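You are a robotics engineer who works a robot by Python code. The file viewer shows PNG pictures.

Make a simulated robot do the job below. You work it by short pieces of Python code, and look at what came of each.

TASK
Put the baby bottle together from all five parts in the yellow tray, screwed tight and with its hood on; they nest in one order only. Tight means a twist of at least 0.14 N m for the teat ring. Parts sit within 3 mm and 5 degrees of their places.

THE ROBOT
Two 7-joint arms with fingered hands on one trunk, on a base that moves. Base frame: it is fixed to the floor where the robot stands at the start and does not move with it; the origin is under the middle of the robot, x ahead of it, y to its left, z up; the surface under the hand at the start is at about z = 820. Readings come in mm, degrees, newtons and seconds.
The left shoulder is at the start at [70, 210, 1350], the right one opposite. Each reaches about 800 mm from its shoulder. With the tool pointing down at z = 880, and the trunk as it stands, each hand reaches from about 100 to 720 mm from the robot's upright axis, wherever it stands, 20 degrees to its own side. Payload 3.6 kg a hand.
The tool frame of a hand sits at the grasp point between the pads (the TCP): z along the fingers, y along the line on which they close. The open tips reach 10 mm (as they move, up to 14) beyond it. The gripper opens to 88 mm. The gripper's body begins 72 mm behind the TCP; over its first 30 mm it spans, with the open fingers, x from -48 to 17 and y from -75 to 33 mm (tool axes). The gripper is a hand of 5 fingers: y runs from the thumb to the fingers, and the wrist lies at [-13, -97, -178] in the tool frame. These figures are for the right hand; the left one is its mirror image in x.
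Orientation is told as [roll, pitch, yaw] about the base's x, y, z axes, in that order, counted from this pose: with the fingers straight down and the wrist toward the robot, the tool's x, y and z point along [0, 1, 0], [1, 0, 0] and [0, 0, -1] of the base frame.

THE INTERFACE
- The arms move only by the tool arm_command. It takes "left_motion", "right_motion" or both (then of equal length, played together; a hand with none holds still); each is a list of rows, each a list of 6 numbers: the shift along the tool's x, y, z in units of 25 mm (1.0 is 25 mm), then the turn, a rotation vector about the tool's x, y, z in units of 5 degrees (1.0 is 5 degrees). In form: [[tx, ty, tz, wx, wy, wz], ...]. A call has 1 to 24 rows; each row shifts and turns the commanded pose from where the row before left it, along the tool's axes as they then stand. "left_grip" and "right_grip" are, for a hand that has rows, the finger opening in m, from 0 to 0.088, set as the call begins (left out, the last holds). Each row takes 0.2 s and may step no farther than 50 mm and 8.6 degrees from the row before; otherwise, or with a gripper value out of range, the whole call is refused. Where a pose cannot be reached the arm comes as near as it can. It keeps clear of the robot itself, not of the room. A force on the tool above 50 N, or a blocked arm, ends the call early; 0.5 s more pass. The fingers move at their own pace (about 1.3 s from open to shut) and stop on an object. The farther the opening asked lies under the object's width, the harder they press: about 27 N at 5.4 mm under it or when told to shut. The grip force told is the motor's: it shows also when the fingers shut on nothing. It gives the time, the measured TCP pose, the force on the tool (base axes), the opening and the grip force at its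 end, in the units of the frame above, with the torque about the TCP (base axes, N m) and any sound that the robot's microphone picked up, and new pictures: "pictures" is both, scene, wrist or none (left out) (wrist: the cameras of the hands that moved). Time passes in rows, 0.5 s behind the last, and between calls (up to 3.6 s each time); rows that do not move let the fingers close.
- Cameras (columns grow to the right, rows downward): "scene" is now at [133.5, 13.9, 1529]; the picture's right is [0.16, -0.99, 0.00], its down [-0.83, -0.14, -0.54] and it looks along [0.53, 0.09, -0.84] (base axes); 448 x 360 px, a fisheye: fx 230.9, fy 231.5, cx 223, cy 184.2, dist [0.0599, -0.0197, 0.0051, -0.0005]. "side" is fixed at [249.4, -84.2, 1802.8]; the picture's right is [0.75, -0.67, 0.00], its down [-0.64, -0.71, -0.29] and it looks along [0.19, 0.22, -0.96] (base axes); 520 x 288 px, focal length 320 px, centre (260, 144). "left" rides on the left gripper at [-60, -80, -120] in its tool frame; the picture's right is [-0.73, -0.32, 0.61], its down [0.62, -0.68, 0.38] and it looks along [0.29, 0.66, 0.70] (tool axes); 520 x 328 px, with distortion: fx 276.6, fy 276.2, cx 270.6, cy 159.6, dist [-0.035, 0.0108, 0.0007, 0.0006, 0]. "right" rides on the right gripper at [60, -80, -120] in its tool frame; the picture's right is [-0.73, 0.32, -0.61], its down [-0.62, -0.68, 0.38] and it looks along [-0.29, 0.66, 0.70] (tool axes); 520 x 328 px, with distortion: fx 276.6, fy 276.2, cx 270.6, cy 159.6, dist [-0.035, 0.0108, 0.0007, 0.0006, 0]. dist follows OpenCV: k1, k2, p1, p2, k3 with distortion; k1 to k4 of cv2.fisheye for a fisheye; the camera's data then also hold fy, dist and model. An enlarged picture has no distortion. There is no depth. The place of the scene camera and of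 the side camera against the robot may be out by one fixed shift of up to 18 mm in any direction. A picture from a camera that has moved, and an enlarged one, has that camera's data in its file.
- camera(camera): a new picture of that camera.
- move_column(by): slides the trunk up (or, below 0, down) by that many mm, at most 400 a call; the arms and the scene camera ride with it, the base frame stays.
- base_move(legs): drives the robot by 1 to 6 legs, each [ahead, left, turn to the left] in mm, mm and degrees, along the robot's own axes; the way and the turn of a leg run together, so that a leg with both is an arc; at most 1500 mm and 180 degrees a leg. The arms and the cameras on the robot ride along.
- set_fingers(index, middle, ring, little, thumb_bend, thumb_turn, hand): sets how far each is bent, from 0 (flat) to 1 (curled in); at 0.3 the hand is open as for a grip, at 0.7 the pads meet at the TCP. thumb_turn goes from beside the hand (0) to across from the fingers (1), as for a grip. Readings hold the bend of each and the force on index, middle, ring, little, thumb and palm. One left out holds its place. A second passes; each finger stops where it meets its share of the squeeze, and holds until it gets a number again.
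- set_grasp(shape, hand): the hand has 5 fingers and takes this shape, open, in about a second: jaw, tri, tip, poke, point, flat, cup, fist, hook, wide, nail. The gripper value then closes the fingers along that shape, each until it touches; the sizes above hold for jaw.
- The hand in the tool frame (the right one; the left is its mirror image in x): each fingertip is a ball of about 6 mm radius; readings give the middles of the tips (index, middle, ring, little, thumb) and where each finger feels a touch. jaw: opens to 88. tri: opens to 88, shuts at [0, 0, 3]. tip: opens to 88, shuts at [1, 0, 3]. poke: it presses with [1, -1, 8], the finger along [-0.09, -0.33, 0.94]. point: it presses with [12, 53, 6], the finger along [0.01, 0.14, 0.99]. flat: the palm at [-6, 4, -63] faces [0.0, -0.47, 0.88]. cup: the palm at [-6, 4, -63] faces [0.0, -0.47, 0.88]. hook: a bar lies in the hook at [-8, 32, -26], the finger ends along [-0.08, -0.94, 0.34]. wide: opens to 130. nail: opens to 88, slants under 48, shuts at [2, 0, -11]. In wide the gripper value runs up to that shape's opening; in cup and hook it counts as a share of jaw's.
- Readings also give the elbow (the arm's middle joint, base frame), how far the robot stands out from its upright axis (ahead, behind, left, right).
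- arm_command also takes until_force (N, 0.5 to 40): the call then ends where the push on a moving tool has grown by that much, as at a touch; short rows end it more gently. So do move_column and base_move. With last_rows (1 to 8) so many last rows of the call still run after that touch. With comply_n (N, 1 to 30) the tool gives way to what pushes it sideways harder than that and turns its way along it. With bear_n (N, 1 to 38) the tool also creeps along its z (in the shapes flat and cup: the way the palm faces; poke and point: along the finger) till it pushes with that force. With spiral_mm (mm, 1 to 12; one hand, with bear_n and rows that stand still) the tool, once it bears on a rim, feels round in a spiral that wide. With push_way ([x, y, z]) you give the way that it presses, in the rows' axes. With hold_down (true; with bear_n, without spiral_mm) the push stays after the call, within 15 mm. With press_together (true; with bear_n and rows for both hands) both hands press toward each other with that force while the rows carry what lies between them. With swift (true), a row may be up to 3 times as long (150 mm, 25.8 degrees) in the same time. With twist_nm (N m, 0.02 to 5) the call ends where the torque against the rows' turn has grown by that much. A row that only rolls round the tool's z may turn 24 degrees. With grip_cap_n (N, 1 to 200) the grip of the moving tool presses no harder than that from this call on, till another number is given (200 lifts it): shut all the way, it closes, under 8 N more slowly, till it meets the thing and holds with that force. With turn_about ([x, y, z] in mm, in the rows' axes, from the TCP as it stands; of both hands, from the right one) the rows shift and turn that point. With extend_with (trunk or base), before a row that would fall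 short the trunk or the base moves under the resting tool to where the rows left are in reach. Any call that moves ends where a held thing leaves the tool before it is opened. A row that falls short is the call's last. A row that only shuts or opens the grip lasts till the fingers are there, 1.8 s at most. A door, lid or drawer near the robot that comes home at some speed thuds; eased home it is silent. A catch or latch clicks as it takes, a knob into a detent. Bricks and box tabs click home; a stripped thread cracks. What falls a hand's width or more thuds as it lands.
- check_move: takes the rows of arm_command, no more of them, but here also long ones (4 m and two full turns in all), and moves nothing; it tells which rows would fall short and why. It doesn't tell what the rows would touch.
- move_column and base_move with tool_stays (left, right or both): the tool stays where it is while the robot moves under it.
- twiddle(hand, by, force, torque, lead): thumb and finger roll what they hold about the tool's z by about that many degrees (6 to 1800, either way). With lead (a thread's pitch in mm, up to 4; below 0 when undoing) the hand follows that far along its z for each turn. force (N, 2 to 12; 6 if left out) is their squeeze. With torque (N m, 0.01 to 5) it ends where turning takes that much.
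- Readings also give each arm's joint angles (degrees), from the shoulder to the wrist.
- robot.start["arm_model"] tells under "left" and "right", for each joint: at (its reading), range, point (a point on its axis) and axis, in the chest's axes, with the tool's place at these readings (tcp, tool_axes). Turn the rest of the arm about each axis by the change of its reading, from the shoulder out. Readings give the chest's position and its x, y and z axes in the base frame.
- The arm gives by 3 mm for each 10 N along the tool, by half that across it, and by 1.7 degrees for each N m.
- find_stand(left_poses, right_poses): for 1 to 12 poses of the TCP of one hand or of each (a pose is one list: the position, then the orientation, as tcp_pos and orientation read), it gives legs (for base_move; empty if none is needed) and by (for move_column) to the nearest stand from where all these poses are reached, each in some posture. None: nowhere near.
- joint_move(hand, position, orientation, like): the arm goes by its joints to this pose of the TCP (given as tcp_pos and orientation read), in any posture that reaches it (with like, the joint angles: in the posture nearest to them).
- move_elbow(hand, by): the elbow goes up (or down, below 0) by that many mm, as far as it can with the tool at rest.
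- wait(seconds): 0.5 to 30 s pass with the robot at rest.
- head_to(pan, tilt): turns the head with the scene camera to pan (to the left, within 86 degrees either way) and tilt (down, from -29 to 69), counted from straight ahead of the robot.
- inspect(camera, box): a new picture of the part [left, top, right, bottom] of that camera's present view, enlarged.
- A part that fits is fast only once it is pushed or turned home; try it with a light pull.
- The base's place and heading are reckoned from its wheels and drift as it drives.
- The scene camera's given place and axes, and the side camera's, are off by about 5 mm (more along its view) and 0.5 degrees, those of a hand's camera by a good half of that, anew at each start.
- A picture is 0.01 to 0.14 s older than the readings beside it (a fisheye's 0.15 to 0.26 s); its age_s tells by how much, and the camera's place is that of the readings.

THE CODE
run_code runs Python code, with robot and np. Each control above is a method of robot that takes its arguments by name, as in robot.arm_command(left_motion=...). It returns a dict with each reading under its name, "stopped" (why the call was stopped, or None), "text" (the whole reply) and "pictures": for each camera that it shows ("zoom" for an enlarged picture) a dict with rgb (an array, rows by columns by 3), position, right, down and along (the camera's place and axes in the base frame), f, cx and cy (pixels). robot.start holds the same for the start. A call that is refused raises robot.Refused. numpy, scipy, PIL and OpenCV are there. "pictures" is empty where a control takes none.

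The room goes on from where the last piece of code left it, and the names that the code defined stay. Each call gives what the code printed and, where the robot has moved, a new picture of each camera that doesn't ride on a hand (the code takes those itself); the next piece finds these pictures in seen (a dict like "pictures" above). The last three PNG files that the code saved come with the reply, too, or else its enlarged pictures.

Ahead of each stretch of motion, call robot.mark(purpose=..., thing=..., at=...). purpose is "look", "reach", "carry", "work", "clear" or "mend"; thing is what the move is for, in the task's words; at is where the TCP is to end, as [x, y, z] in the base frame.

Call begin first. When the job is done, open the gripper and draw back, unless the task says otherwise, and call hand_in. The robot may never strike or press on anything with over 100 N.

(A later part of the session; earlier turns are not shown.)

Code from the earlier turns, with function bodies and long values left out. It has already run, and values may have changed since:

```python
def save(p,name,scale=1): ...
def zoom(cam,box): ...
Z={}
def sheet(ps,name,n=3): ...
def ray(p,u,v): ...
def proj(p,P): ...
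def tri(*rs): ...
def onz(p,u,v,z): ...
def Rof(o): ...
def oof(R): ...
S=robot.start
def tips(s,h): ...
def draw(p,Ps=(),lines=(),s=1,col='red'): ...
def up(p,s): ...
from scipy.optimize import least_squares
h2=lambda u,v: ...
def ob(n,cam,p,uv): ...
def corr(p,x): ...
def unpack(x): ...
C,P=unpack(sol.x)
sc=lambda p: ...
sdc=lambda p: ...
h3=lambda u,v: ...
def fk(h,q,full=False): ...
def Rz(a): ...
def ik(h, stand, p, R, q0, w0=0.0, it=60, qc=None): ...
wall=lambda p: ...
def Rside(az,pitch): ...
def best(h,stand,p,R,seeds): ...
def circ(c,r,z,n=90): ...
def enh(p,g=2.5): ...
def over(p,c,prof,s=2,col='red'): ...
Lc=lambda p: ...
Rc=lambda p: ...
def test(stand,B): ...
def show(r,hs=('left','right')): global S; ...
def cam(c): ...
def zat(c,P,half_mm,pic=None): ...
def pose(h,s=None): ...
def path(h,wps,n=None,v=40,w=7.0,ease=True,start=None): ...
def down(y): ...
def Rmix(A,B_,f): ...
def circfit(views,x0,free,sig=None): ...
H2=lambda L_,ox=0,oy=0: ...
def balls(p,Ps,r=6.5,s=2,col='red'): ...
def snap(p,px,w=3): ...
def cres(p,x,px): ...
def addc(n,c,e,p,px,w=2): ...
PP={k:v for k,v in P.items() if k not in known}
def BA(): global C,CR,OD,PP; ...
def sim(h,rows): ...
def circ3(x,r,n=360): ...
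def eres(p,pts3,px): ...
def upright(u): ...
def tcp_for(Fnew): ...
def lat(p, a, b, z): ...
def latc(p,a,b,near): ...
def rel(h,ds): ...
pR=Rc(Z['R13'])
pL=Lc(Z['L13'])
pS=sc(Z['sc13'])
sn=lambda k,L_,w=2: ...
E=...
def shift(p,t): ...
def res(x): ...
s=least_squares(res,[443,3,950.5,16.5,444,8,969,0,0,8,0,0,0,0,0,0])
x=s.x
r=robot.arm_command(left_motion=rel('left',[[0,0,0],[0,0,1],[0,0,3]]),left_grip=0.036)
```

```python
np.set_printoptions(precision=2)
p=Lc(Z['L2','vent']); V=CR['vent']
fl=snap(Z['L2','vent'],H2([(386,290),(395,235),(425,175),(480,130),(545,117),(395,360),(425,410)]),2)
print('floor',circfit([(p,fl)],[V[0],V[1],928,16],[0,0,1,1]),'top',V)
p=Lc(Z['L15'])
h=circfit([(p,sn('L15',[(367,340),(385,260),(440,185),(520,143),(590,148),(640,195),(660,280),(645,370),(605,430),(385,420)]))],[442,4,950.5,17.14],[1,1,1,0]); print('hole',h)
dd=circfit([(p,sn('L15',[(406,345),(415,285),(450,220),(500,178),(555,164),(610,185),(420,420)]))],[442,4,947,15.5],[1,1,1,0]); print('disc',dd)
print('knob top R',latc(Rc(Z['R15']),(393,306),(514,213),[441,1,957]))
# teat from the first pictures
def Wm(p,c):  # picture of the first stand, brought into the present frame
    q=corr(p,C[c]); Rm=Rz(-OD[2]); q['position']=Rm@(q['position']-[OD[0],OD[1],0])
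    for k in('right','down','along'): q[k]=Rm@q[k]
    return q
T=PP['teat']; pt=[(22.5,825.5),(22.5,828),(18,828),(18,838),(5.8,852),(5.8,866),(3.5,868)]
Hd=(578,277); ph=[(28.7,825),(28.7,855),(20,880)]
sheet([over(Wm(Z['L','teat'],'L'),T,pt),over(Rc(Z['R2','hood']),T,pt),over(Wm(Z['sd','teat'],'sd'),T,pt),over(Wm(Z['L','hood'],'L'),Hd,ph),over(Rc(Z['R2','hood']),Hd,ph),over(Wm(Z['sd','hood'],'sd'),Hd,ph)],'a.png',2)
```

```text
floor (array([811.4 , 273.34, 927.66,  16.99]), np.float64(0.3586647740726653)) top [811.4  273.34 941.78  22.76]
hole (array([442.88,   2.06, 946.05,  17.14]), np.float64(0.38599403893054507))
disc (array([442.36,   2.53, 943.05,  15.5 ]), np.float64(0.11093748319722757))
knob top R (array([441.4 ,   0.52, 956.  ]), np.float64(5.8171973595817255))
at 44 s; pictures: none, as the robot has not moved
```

View /workdir/runs/start0/a.png

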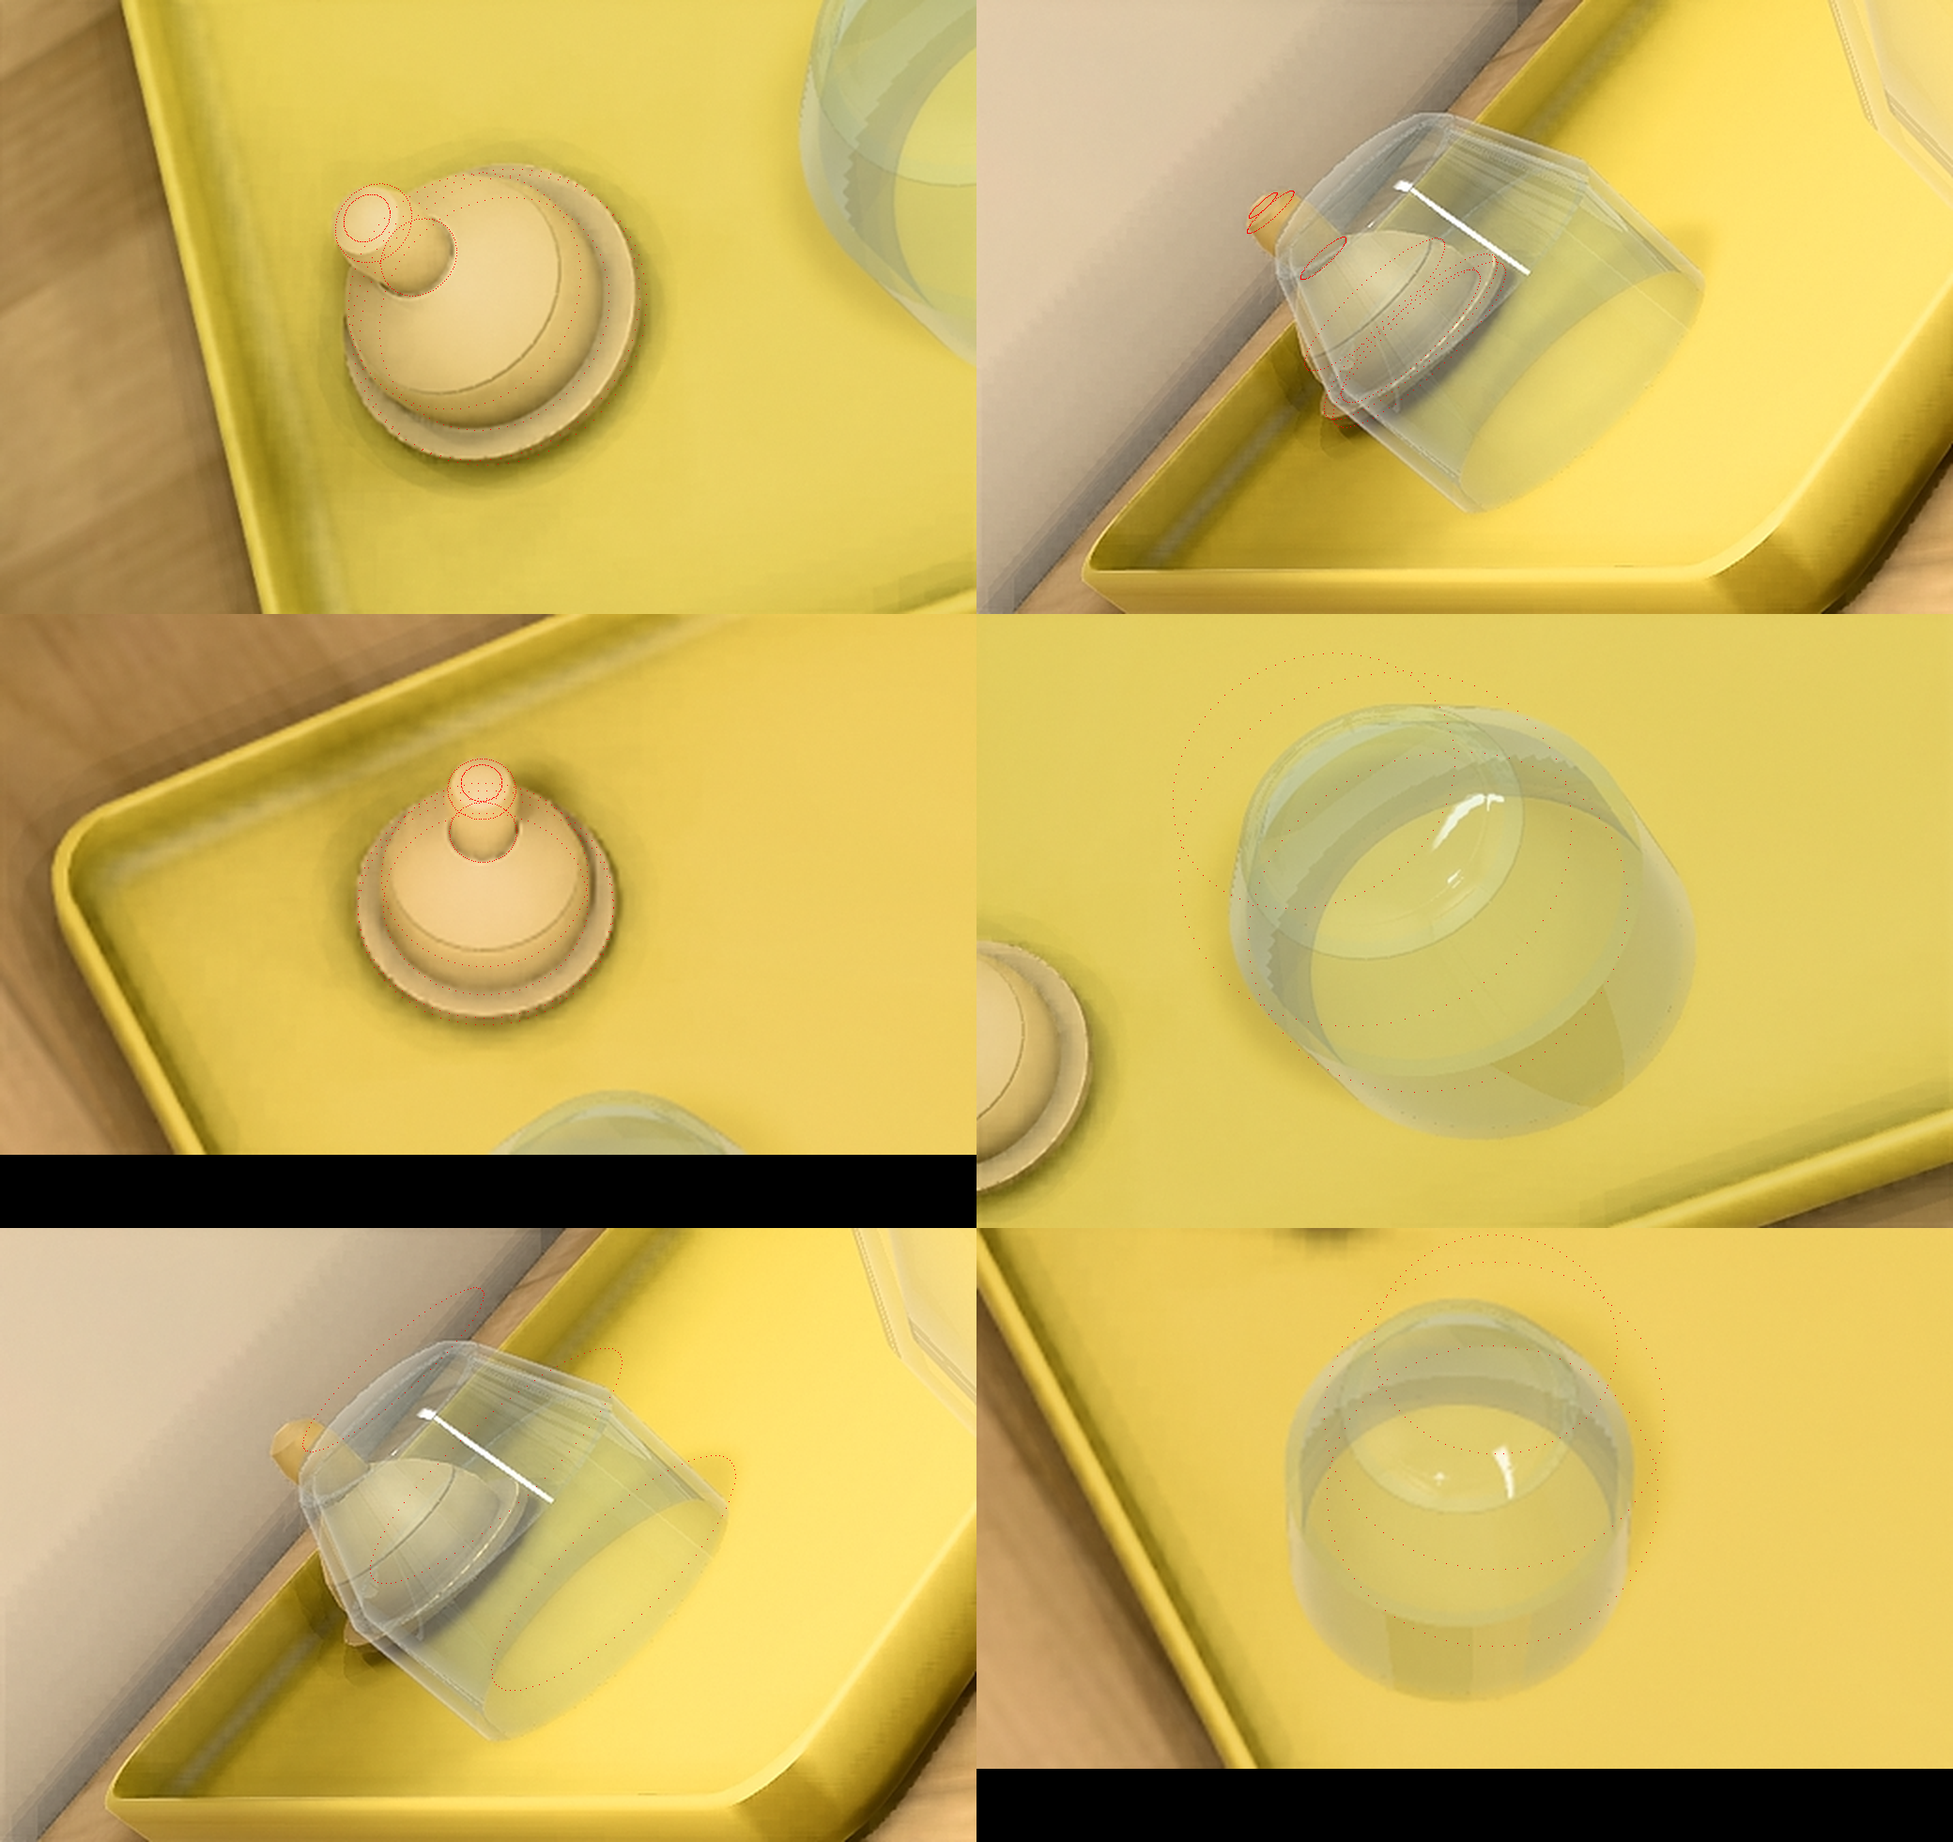

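```python
np.set_printoptions(precision=1)
robot.mark(purpose='reach',thing='teat',at=[604.5,350.7,839])
p0,Rl=pose('left')
rows=path('left',[(p0+[3,5,24],down(-78)),([500,120,985],down(-48)),([585,310,935],down(-6)),([604.3,350.7,884],down(0))],n=18)
print(robot.check_move(left_motion=rows)['text'][:100])
r=robot.arm_command(left_motion=rows,left_grip=0.054); show(r); print(r['left_fingertips'])
Z['L16']=zat('left',[604.7,350.7,842],38); Z['R16']=zat('right',[590,320,860],70); Z['L16h']=zat('left',[564,274,845],48); save(Z['L16'],'a.png',2); save(Z['R16'],'b.png',2); save(cam('left'),'c.png',2)
```

```text
every row is in reach
left fingertips at the last pose, as now bent (base frame): [[627.0, 343.0, 88
t 48.8 stopped: None
left [604.6, 350.3, 886.4] [0.1, 0.1, -0.1] F [1.1, 0.1, 0.0] T [-0.02, -0.02, 0.0] gap 51.7 gf 0.0 ff [0.0, 0.1, 0.1, 0.0, 0.1, 0.0] 
   q [27.9, 83.6, -55.7, 95.9, 54.0, -31.4, 41.6] elbow [257.0, 437.0, 1202.2] wall 104
right [443.6, 6.7, 877.7] [74.9, -0.1, -9.7] F [0.1, 0.3, 0.5] T [-0.01, -0.01, 0.01] gap 51.1 gf 4.5 ff [1.1, 1.2, 0.3, 0.2, 2.8, 0.0] 
   q [13.2, 24.1, -67.2, 102.3, -39.2, -14.8, 143.3] elbow [143.3, -383.9, 962.8] 
[[-6.7, 34.0, 3.3], [7.6, 33.0, 3.0], [21.2, -6.2, -46.6], [29.5, -6.6, -51.9], [0.3, -32.3, 1.8]]
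at 49 s; pictures: scene, side, a.png, b.png, c.png
```

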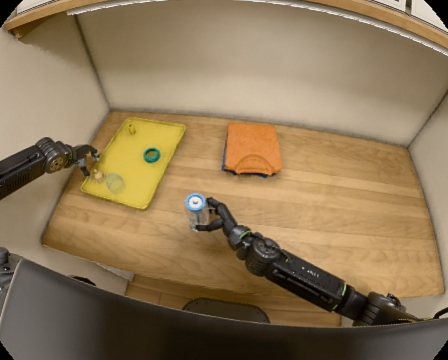

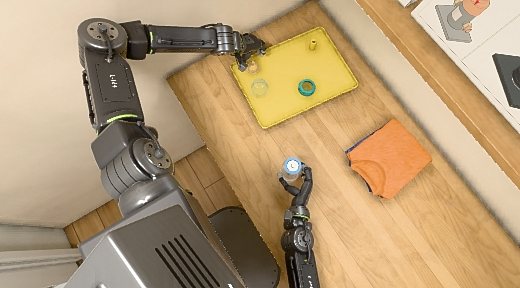

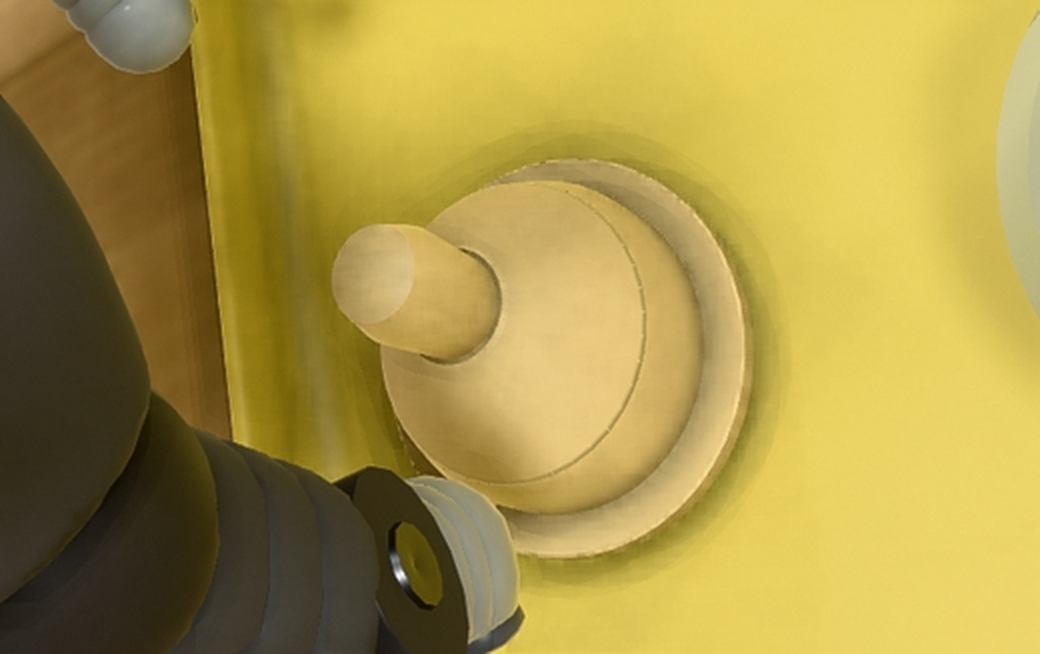

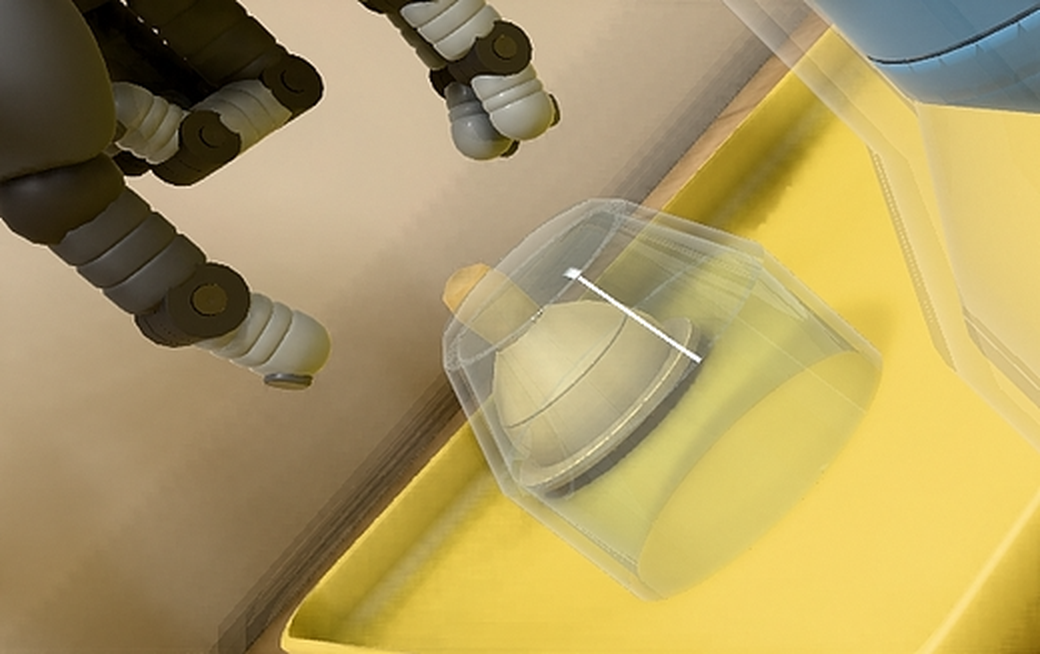

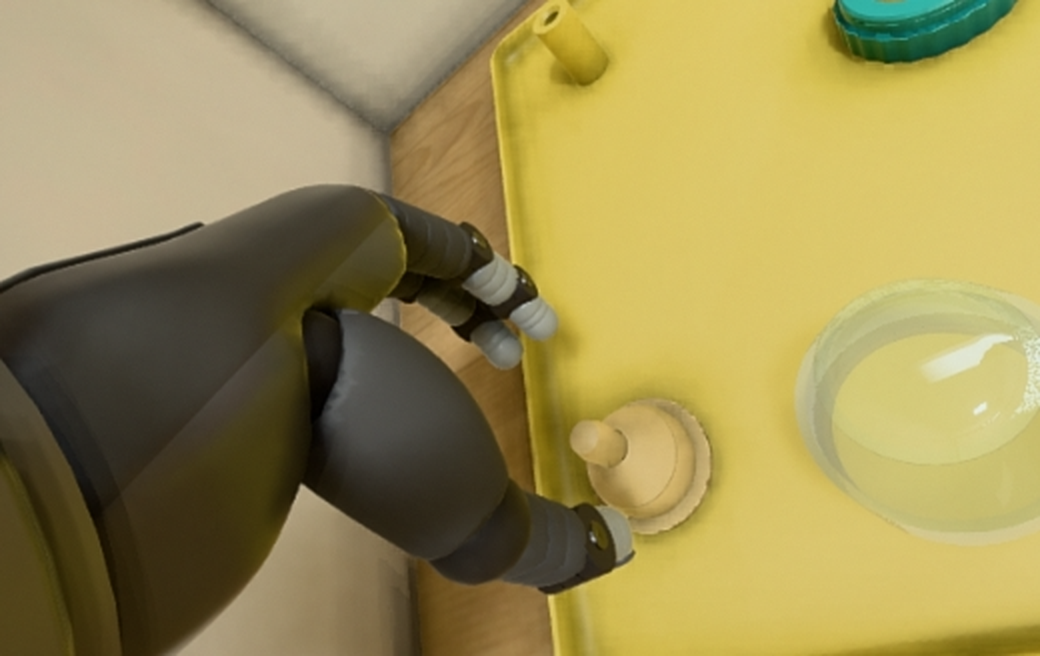

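```python
np.set_printoptions(precision=2)
pL=Lc(Z['L16']); pR=Rc(Z['R16'])
print('flange top',circfit([(pL,sn('L16',[(500,178),(570,158),(650,177),(715,240),(745,340),(728,440),(670,520),(600,552)]))],[604.7,350.7,828,22.5],[1,1,0,1]))
print('dome base',circfit([(pL,sn('L16',[(640,222),(685,275),(703,350),(688,425),(640,488),(570,514)]))],[604.7,350.7,828,18],[1,1,0,1]))
sm=sn('L16',[(590,205),(630,255),(644,320),(630,395),(590,450),(520,482),(382,360),(395,290),(450,208)])
print('seam',circfit([(pL,sm)],[604.7,350.7,841,17],[1,1,0,1]),circfit([(pL,sm)],[604.7,350.7,842,17],[1,1,0,1]))
print('nipple top',tri(ray(pL,*h2(374,274)),ray(pR,*h2(460,284))))
print('R: seam',latc(pR,(503,430),(627,307),[604.7,350.7,840]),'flange',latc(pR,(524,482),(688,320),[604.7,350.7,830]))
print('R hood bottom',latc(pR,(640,597),(880,365),[564,274,825]),'knee',latc(pR,(503,495),(761,245),[564,274,850]),'top',latc(pR,(446,365),(622,202),[564,274,870]))
tl=tips(S,'left')
for nm,P_,uv in (('ix',tl[0],(521,108)),('mid',tl[1],(481,130)),('th',tl[4],(294,344))):
    o,d=ray(pR,*h2(*uv)); t=(P_-o)@d; print(nm,P_,o+t*d-P_)
```

```text
flange top (array([604.17, 351.76, 828.  ,  22.63]), np.float64(0.14303878613314003))
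dome base (array([604.35, 352.53, 828.  ,  18.27]), np.float64(0.15988176391646716))
seam (array([603.74, 351.5 , 841.  ,  16.24]), np.float64(0.1506036656943191)) (array([603.24, 351.13, 842.  ,  16.14]), np.float64(0.14965700197321707))
nipple top (array([604.4 , 351.63, 866.56]), [0.45942945650379907, 0.4594294565039834])
R: seam (array([604.91, 350.57, 839.45]), np.float64(16.83963164292468)) flange (array([605.24, 350.37, 828.4 ]), np.float64(22.469292002351768))
R hood bottom (array([565.97, 272.77, 821.62]), np.float64(28.209580872945775)) knee (array([566.42, 272.48, 852.98]), np.float64(29.267123521255293)) top (array([566.44, 272.47, 875.68]), np.float64(18.997401915745026))
ix [638.58 343.55 883.03] [ 0.79 -0.62 -0.34]
mid [637.61 357.85 883.36] [ 1.03 -0.78 -0.44]
th [572.3  350.66 884.66] [ 0.6  -0.64 -1.68]
at 49 s; pictures: none, as the robot has not moved
```

```python
np.set_printoptions(precision=1)
rows=path('left',[([603.9,351.8,838.8],down(0))],n=6)
r=robot.arm_command(left_motion=rows,right_motion=[[0]*6]*6,right_grip=0.043); show(r); print(r['left_fingertips'],r['right_fingertips'])
Z['L17']=zat('left',[604.7,350.7,840],38); Z['R17']=zat('right',[604,350,845],50); save(Z['L17'],'a.png',2); save(Z['R17'],'b.png',2); save(cam('right'),'c.png',2)
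```

```text
t 50.7 stopped: None
left [603.0, 349.7, 837.6] [0.0, 0.1, -0.1] F [-0.9, 0.5, 0.8] T [0.0, -0.01, 0.0] gap 51.7 gf 0.0 ff [0.1, 0.1, 0.1, 0.0, 0.1, 0.0] 
   q [29.4, 78.6, -62.3, 89.6, 48.4, -26.3, 45.1] elbow [268.1, 425.5, 1176.6] wall 113
right [443.5, 6.5, 877.8] [74.9, -0.1, -9.7] F [-0.1, -1.0, 1.6] T [-0.05, -0.05, -0.01] gap 43.4 gf 14.0 ff [10.1, 6.0, 2.8, 2.4, 21.0, 0.0] 
   q [13.4, 24.2, -67.4, 102.5, -39.0, -15.1, 143.2] elbow [146.1, -382.2, 963.9] 
[[-6.7, 34.0, 3.3], [7.6, 33.0, 3.0], [21.2, -6.2, -46.6], [29.5, -6.6, -51.9], [0.3, -32.3, 1.8]] [[4.4, 28.5, 4.1], [-9.3, 30.9, 3.2], [-23.0, 31.4, 0.0], [-35.3, 26.8, -9.8], [0.1, -28.8, 3.1]]
at 51 s; pictures: scene, side, a.png, b.png, c.png
```

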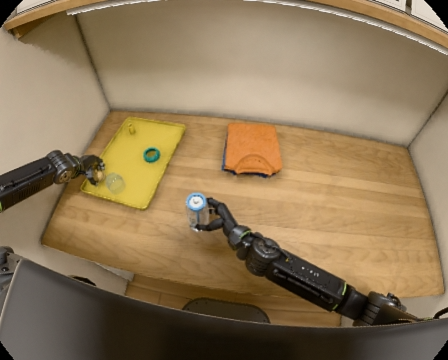

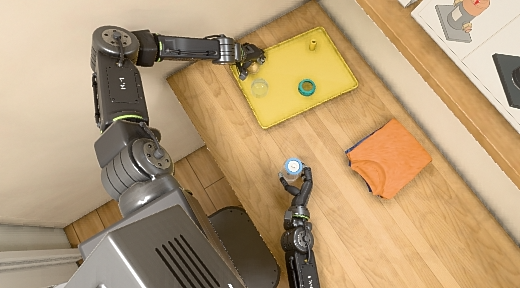

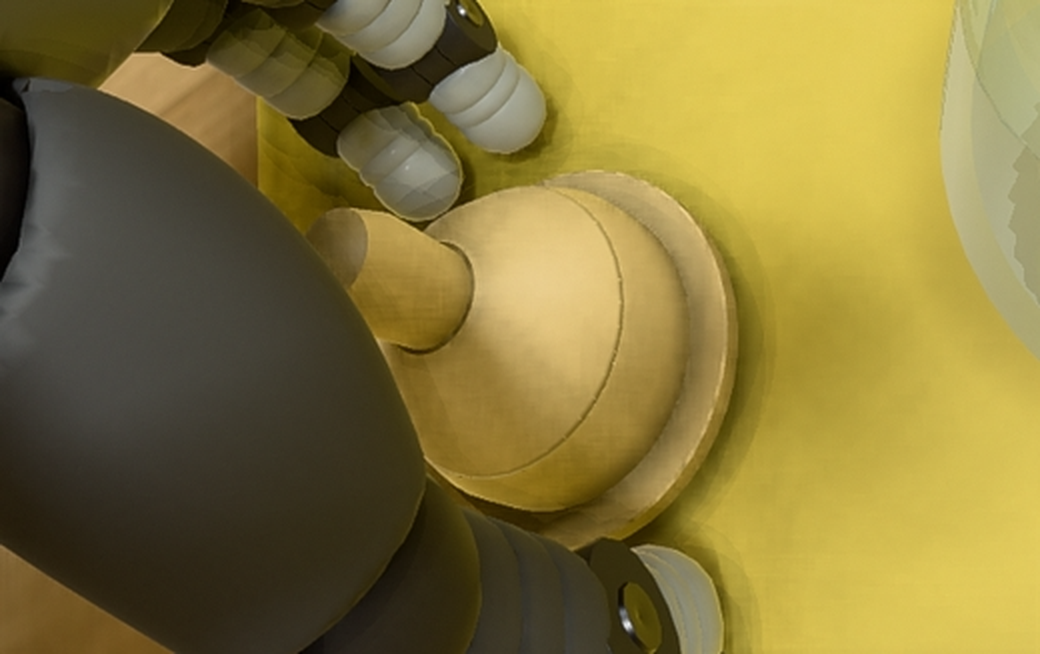

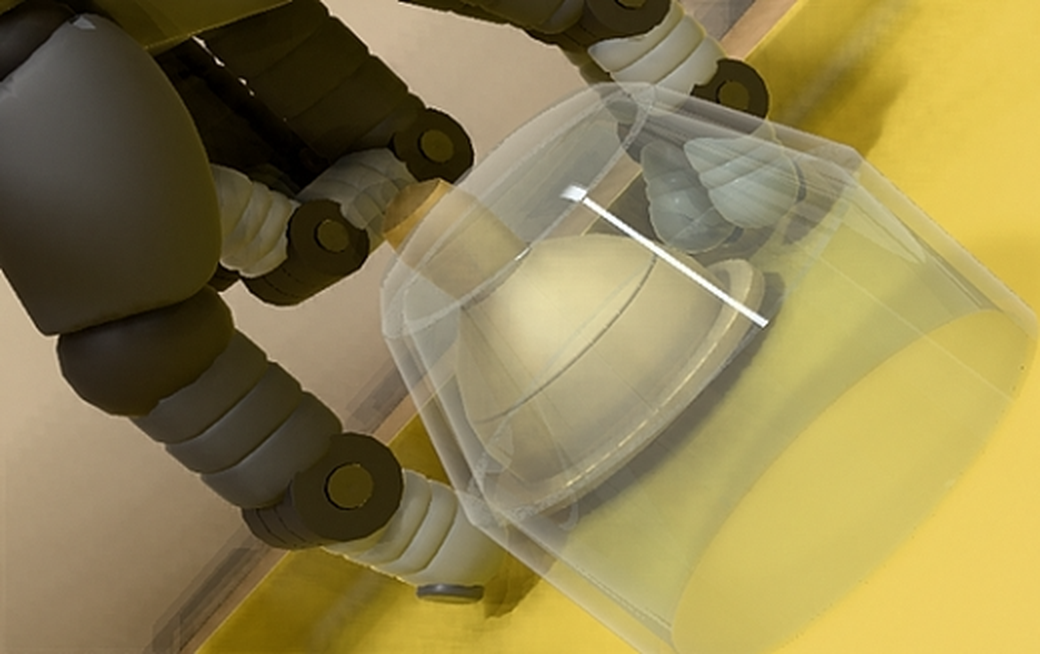

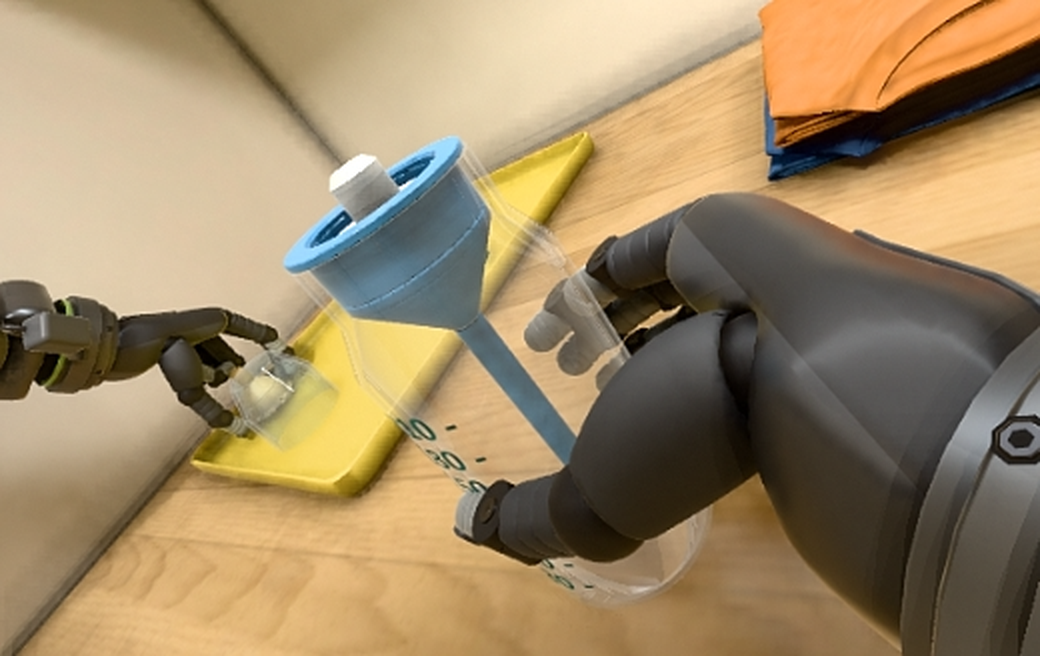

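```python
np.set_printoptions(precision=2)
pL=Lc(Z['L17'])
x,_=circfit([(pL,sn('L17',[(555,178),(605,170),(665,195),(710,250),(728,330),(712,415),(665,490),(610,535)]))],[604.7,350.7,828,22.63],[1,1,0,0]); print('flange',x,_, 'tool',pose('left')[1].T@(x[:3]-pose('left')[0]))
d=x[:3]-pose('left')[0]; d=np.clip([d[0]-0.5,d[1],0.6],-2.5,2.5); print(d)
r=robot.arm_command(left_motion=rel('left',[d]+[[0,0,0]]*6),left_grip=0.022,grip_cap_n=8); show(r); print(r['left_fingertips'],r['right_fingertips'])
Z['L18']=zat('left',[604.7,350.7,840],38); Z['R18']=zoom('right',[110,55,370,310]); Z['sd18']=zat('side',[443,3,900],55); Z['sc18']=zat('scene',[443,3,900],65)
save(Z['L18'],'a.png',2); save(Z['R18'],'b.png',2); sheet([up(Z['sc18'],2),up(Z['sd18'],2)],'c.png',2)
```

```text
flange [603.49 351.27 828.    22.63] 0.20593879432032886 tool [1.57 0.5  9.6 ]
[-0.01  1.57  0.6 ]
t 52.8 stopped: None
left [602.9, 352.5, 838.6] [0.1, 0.1, -0.1] F [-0.2, 0.6, 1.6] T [-0.01, -0.01, 0.01] gap 32.1 gf 5.2 ff [2.8, 2.7, 0.0, 0.0, 5.0, 0.1] 
   q [29.5, 78.8, -62.3, 89.5, 48.9, -26.2, 44.6] elbow [268.6, 427.6, 1176.5] wall 111
right [443.5, 6.8, 878.0] [74.9, -0.2, -9.7] F [0.4, 1.5, 1.7] T [-0.03, -0.03, 0.06] gap 45.5 gf 20.1 ff [10.3, 6.2, 3.1, 1.8, 21.3, 0.1] 
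   q [13.4, 24.2, -67.4, 102.4, -39.0, -15.0, 143.2] elbow [145.8, -383.7, 962.4] 
[[-8.5, 21.0, 2.4], [6.8, 23.4, 2.9], [20.1, -5.3, -53.7], [30.8, -5.7, -57.1], [0.1, -22.3, 2.6]] [[5.5, 28.7, 3.2], [-9.3, 30.9, 3.2], [-22.6, 31.5, -0.6], [-35.3, 26.8, -9.8], [-0.2, -30.2, 2.0]]
at 53 s; pictures: scene, side, a.png, b.png
```

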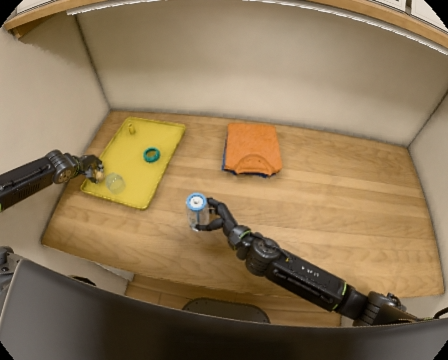

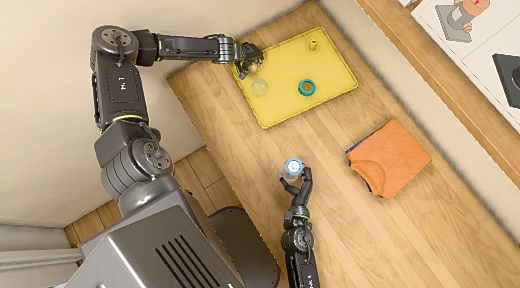

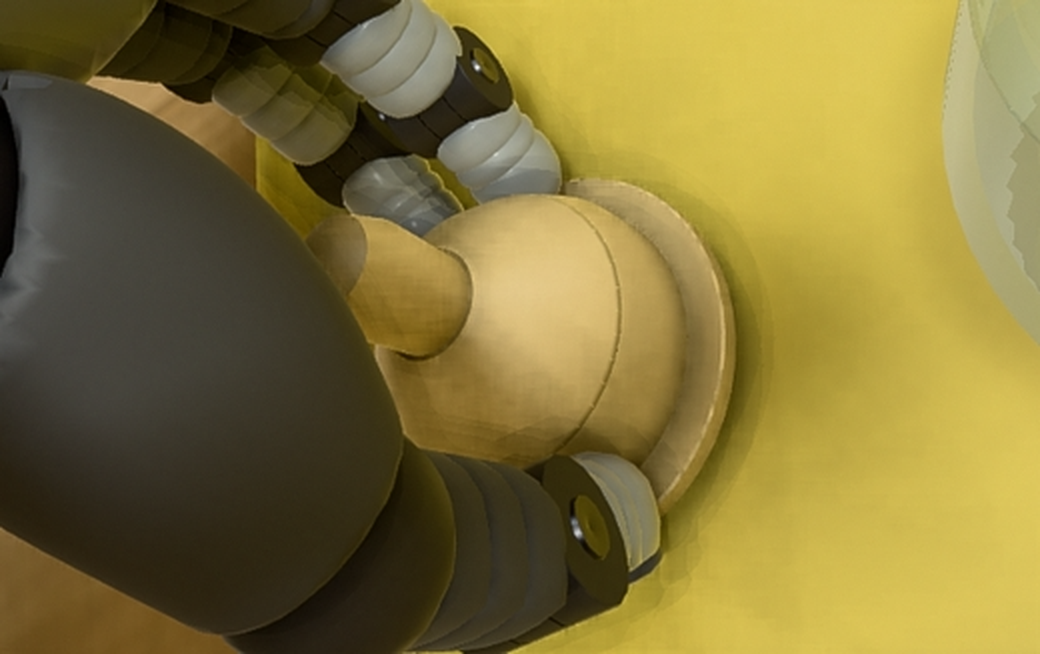

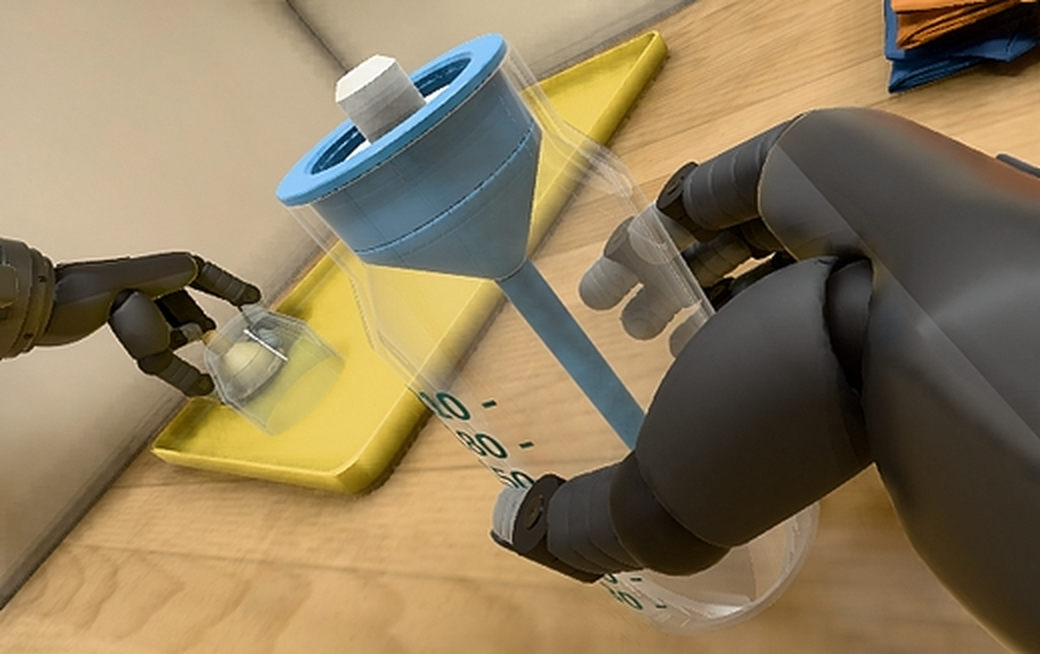

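View /workdir/runs/start0/c.png

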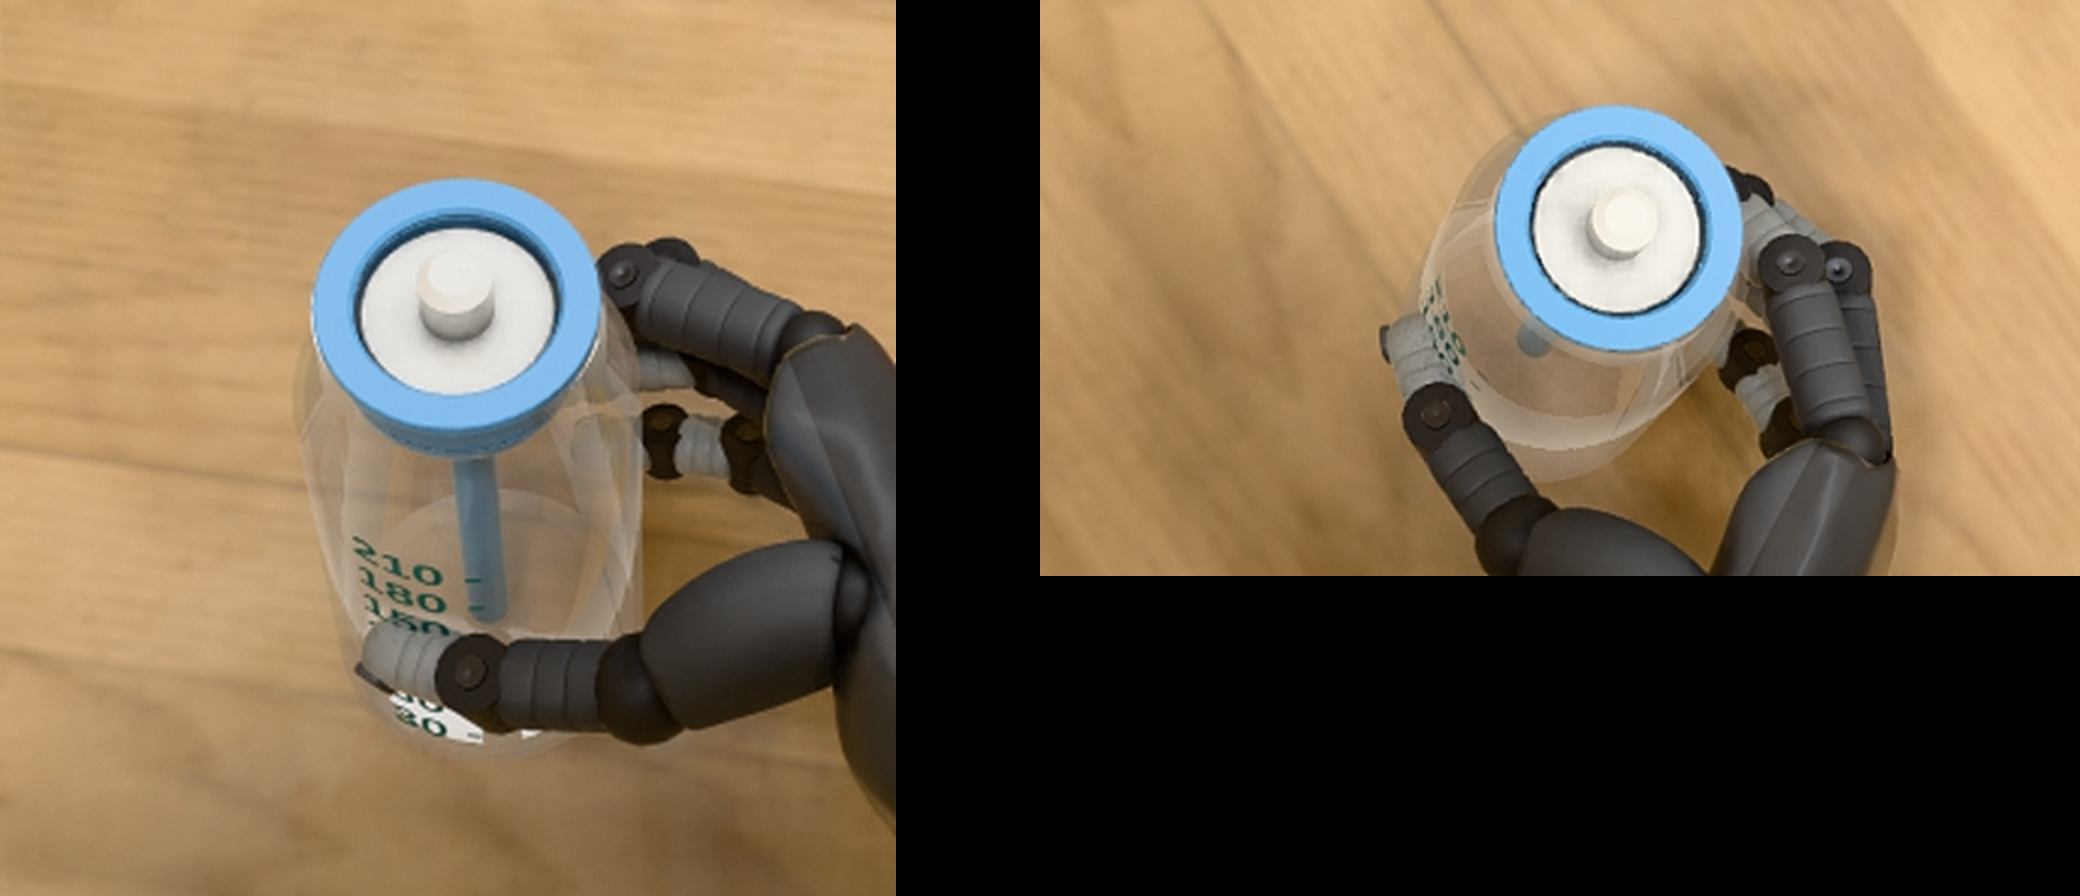

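```python
Z['R18b']=zoom('right',[125,55,285,175]); save(Z['R18b'],'a.png',2)
Z['sd18b']=zat('side',[443,3,945],30); Z['sc18b']=zat('scene',[443,3,945],35); save(Z['sd18b'],'b.png',2); save(Z['sc18b'],'c.png',2)
pR=Rc(Z['R18'])
for nm,a,b,z in (('flange',(277,192),(503,36),950),('cyl',(365,263),(541,137),932),('cone',(497,281),(527,261),912),('tube',(632,449),(648,412),860)): print(nm,latc(pR,a,b,[442,0,z]))
```

```text
flange (array([443.6 ,  -2.06, 950.02]), np.float64(22.53543372875309))
cyl (array([442.72,  -0.91, 931.86]), np.float64(19.12535457260686))
cone (array([442.4,  -0.5, 913.9]), np.float64(3.434012544296714))
tube (array([441.55,   0.55, 864.24]), np.float64(4.440557323180853))
at 53 s; pictures: a.png, b.png, c.png
```

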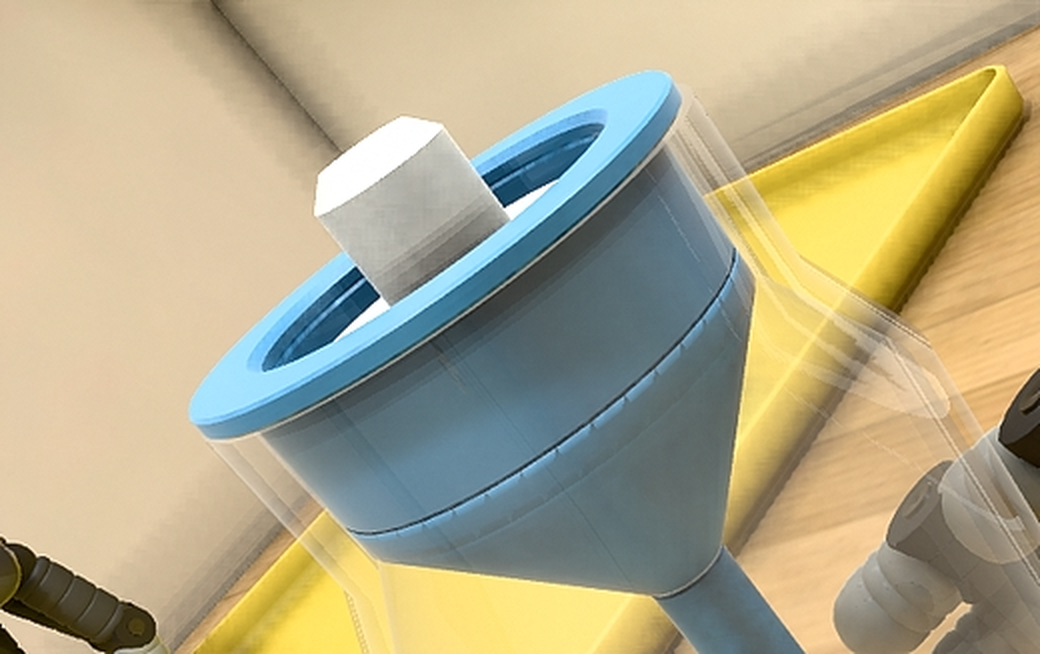

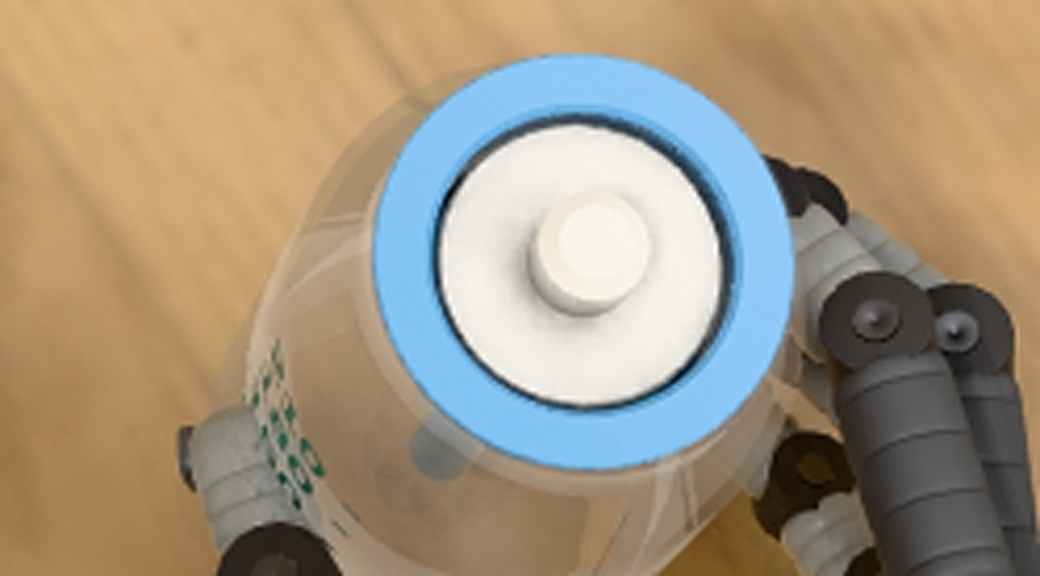

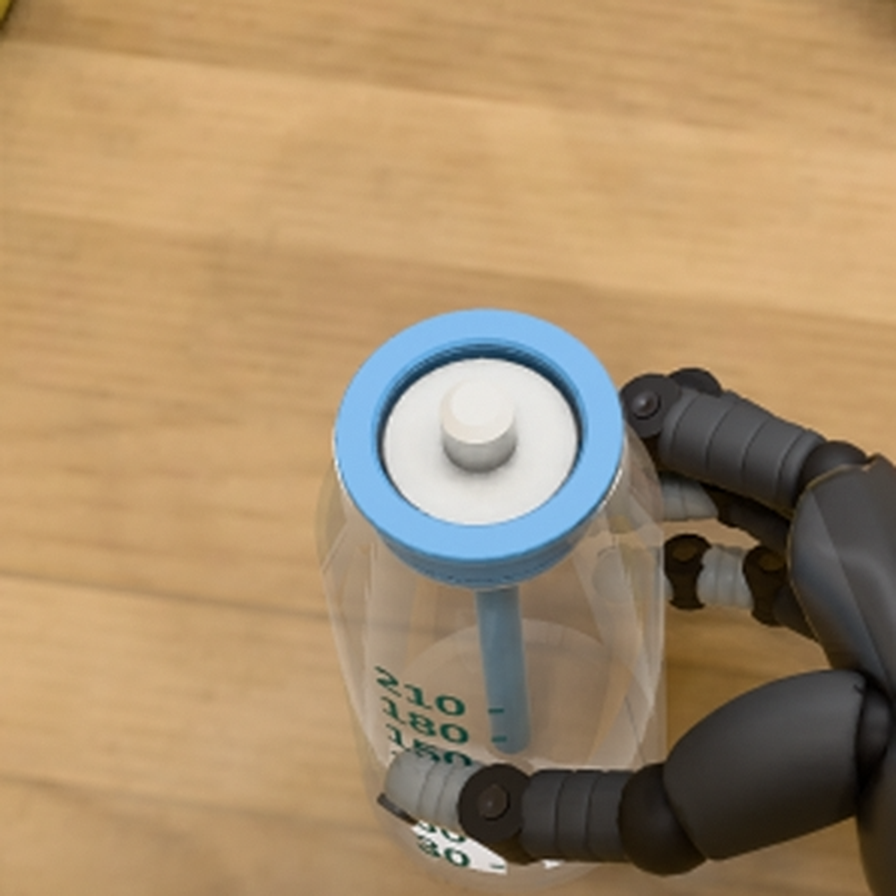

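```python
Z['R18c']=zoom('right',[270,235,380,315]); save(enh(Z['R18c'],2),'a.png',2); save(enh(Z['sd18'],2.5),'b.png',2); save(enh(Z['sc18'],2.5),'c.png',2)
pR=Rc(Z['R18b']); pD=sdc(Z['sd18b']); pS=sc(Z['sc18b'])
E2={('hole','R'):(pR,sn('R18b',[(247,362),(265,327),(310,280),(335,257),(480,153),(540,122),(590,109),(610,122),(590,165),(530,215),(450,272),(360,330),(290,368)])),
    ('seam','R'):(pR,sn('R18b',[(348,531),(400,528),(480,492),(560,443),(640,382),(700,315),(733,265)],1)),
    ('fl','D'):(pD,sn('sd18b',[(372,262),(400,160),(480,80),(580,54),(690,85),(765,160),(795,265),(765,370),(690,440),(590,468),(480,440),(405,372)])),
    ('fl','S'):(pS,sn('sc18b',[(335,440),(350,380),(410,325),(485,309),(560,328),(610,380),(623,435)]))}
def res(x):
    h,n=circ3(x[:5],x[5]); G_={'hole':h,'seam':circ3(np.r_[x[:3]-n*x[7],x[3:5]],x[6])[0],'fl':circ3(np.r_[x[:3]-n*0.7,x[3:5]],22.5)[0]}
    return np.concatenate([eres(p,G_[g],px)/(0.15 if c=='R' else 1.5) for (g,c),(p,px) in E2.items()])
s=least_squares(res,[443,-1,950.5,0,-2,17,19.2,16]); print(s.x,np.sqrt(np.diag(np.linalg.inv(s.jac.T@s.jac))),np.std(s.fun))
```

```text
[443.94  -1.59 950.69  -0.65  -4.06  17.07  20.29  13.46] [0.43 0.34 0.08 0.22 0.22 0.14 0.24 0.16] 1.423713432690415
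at 53 s; pictures: a.png, b.png, c.png
```

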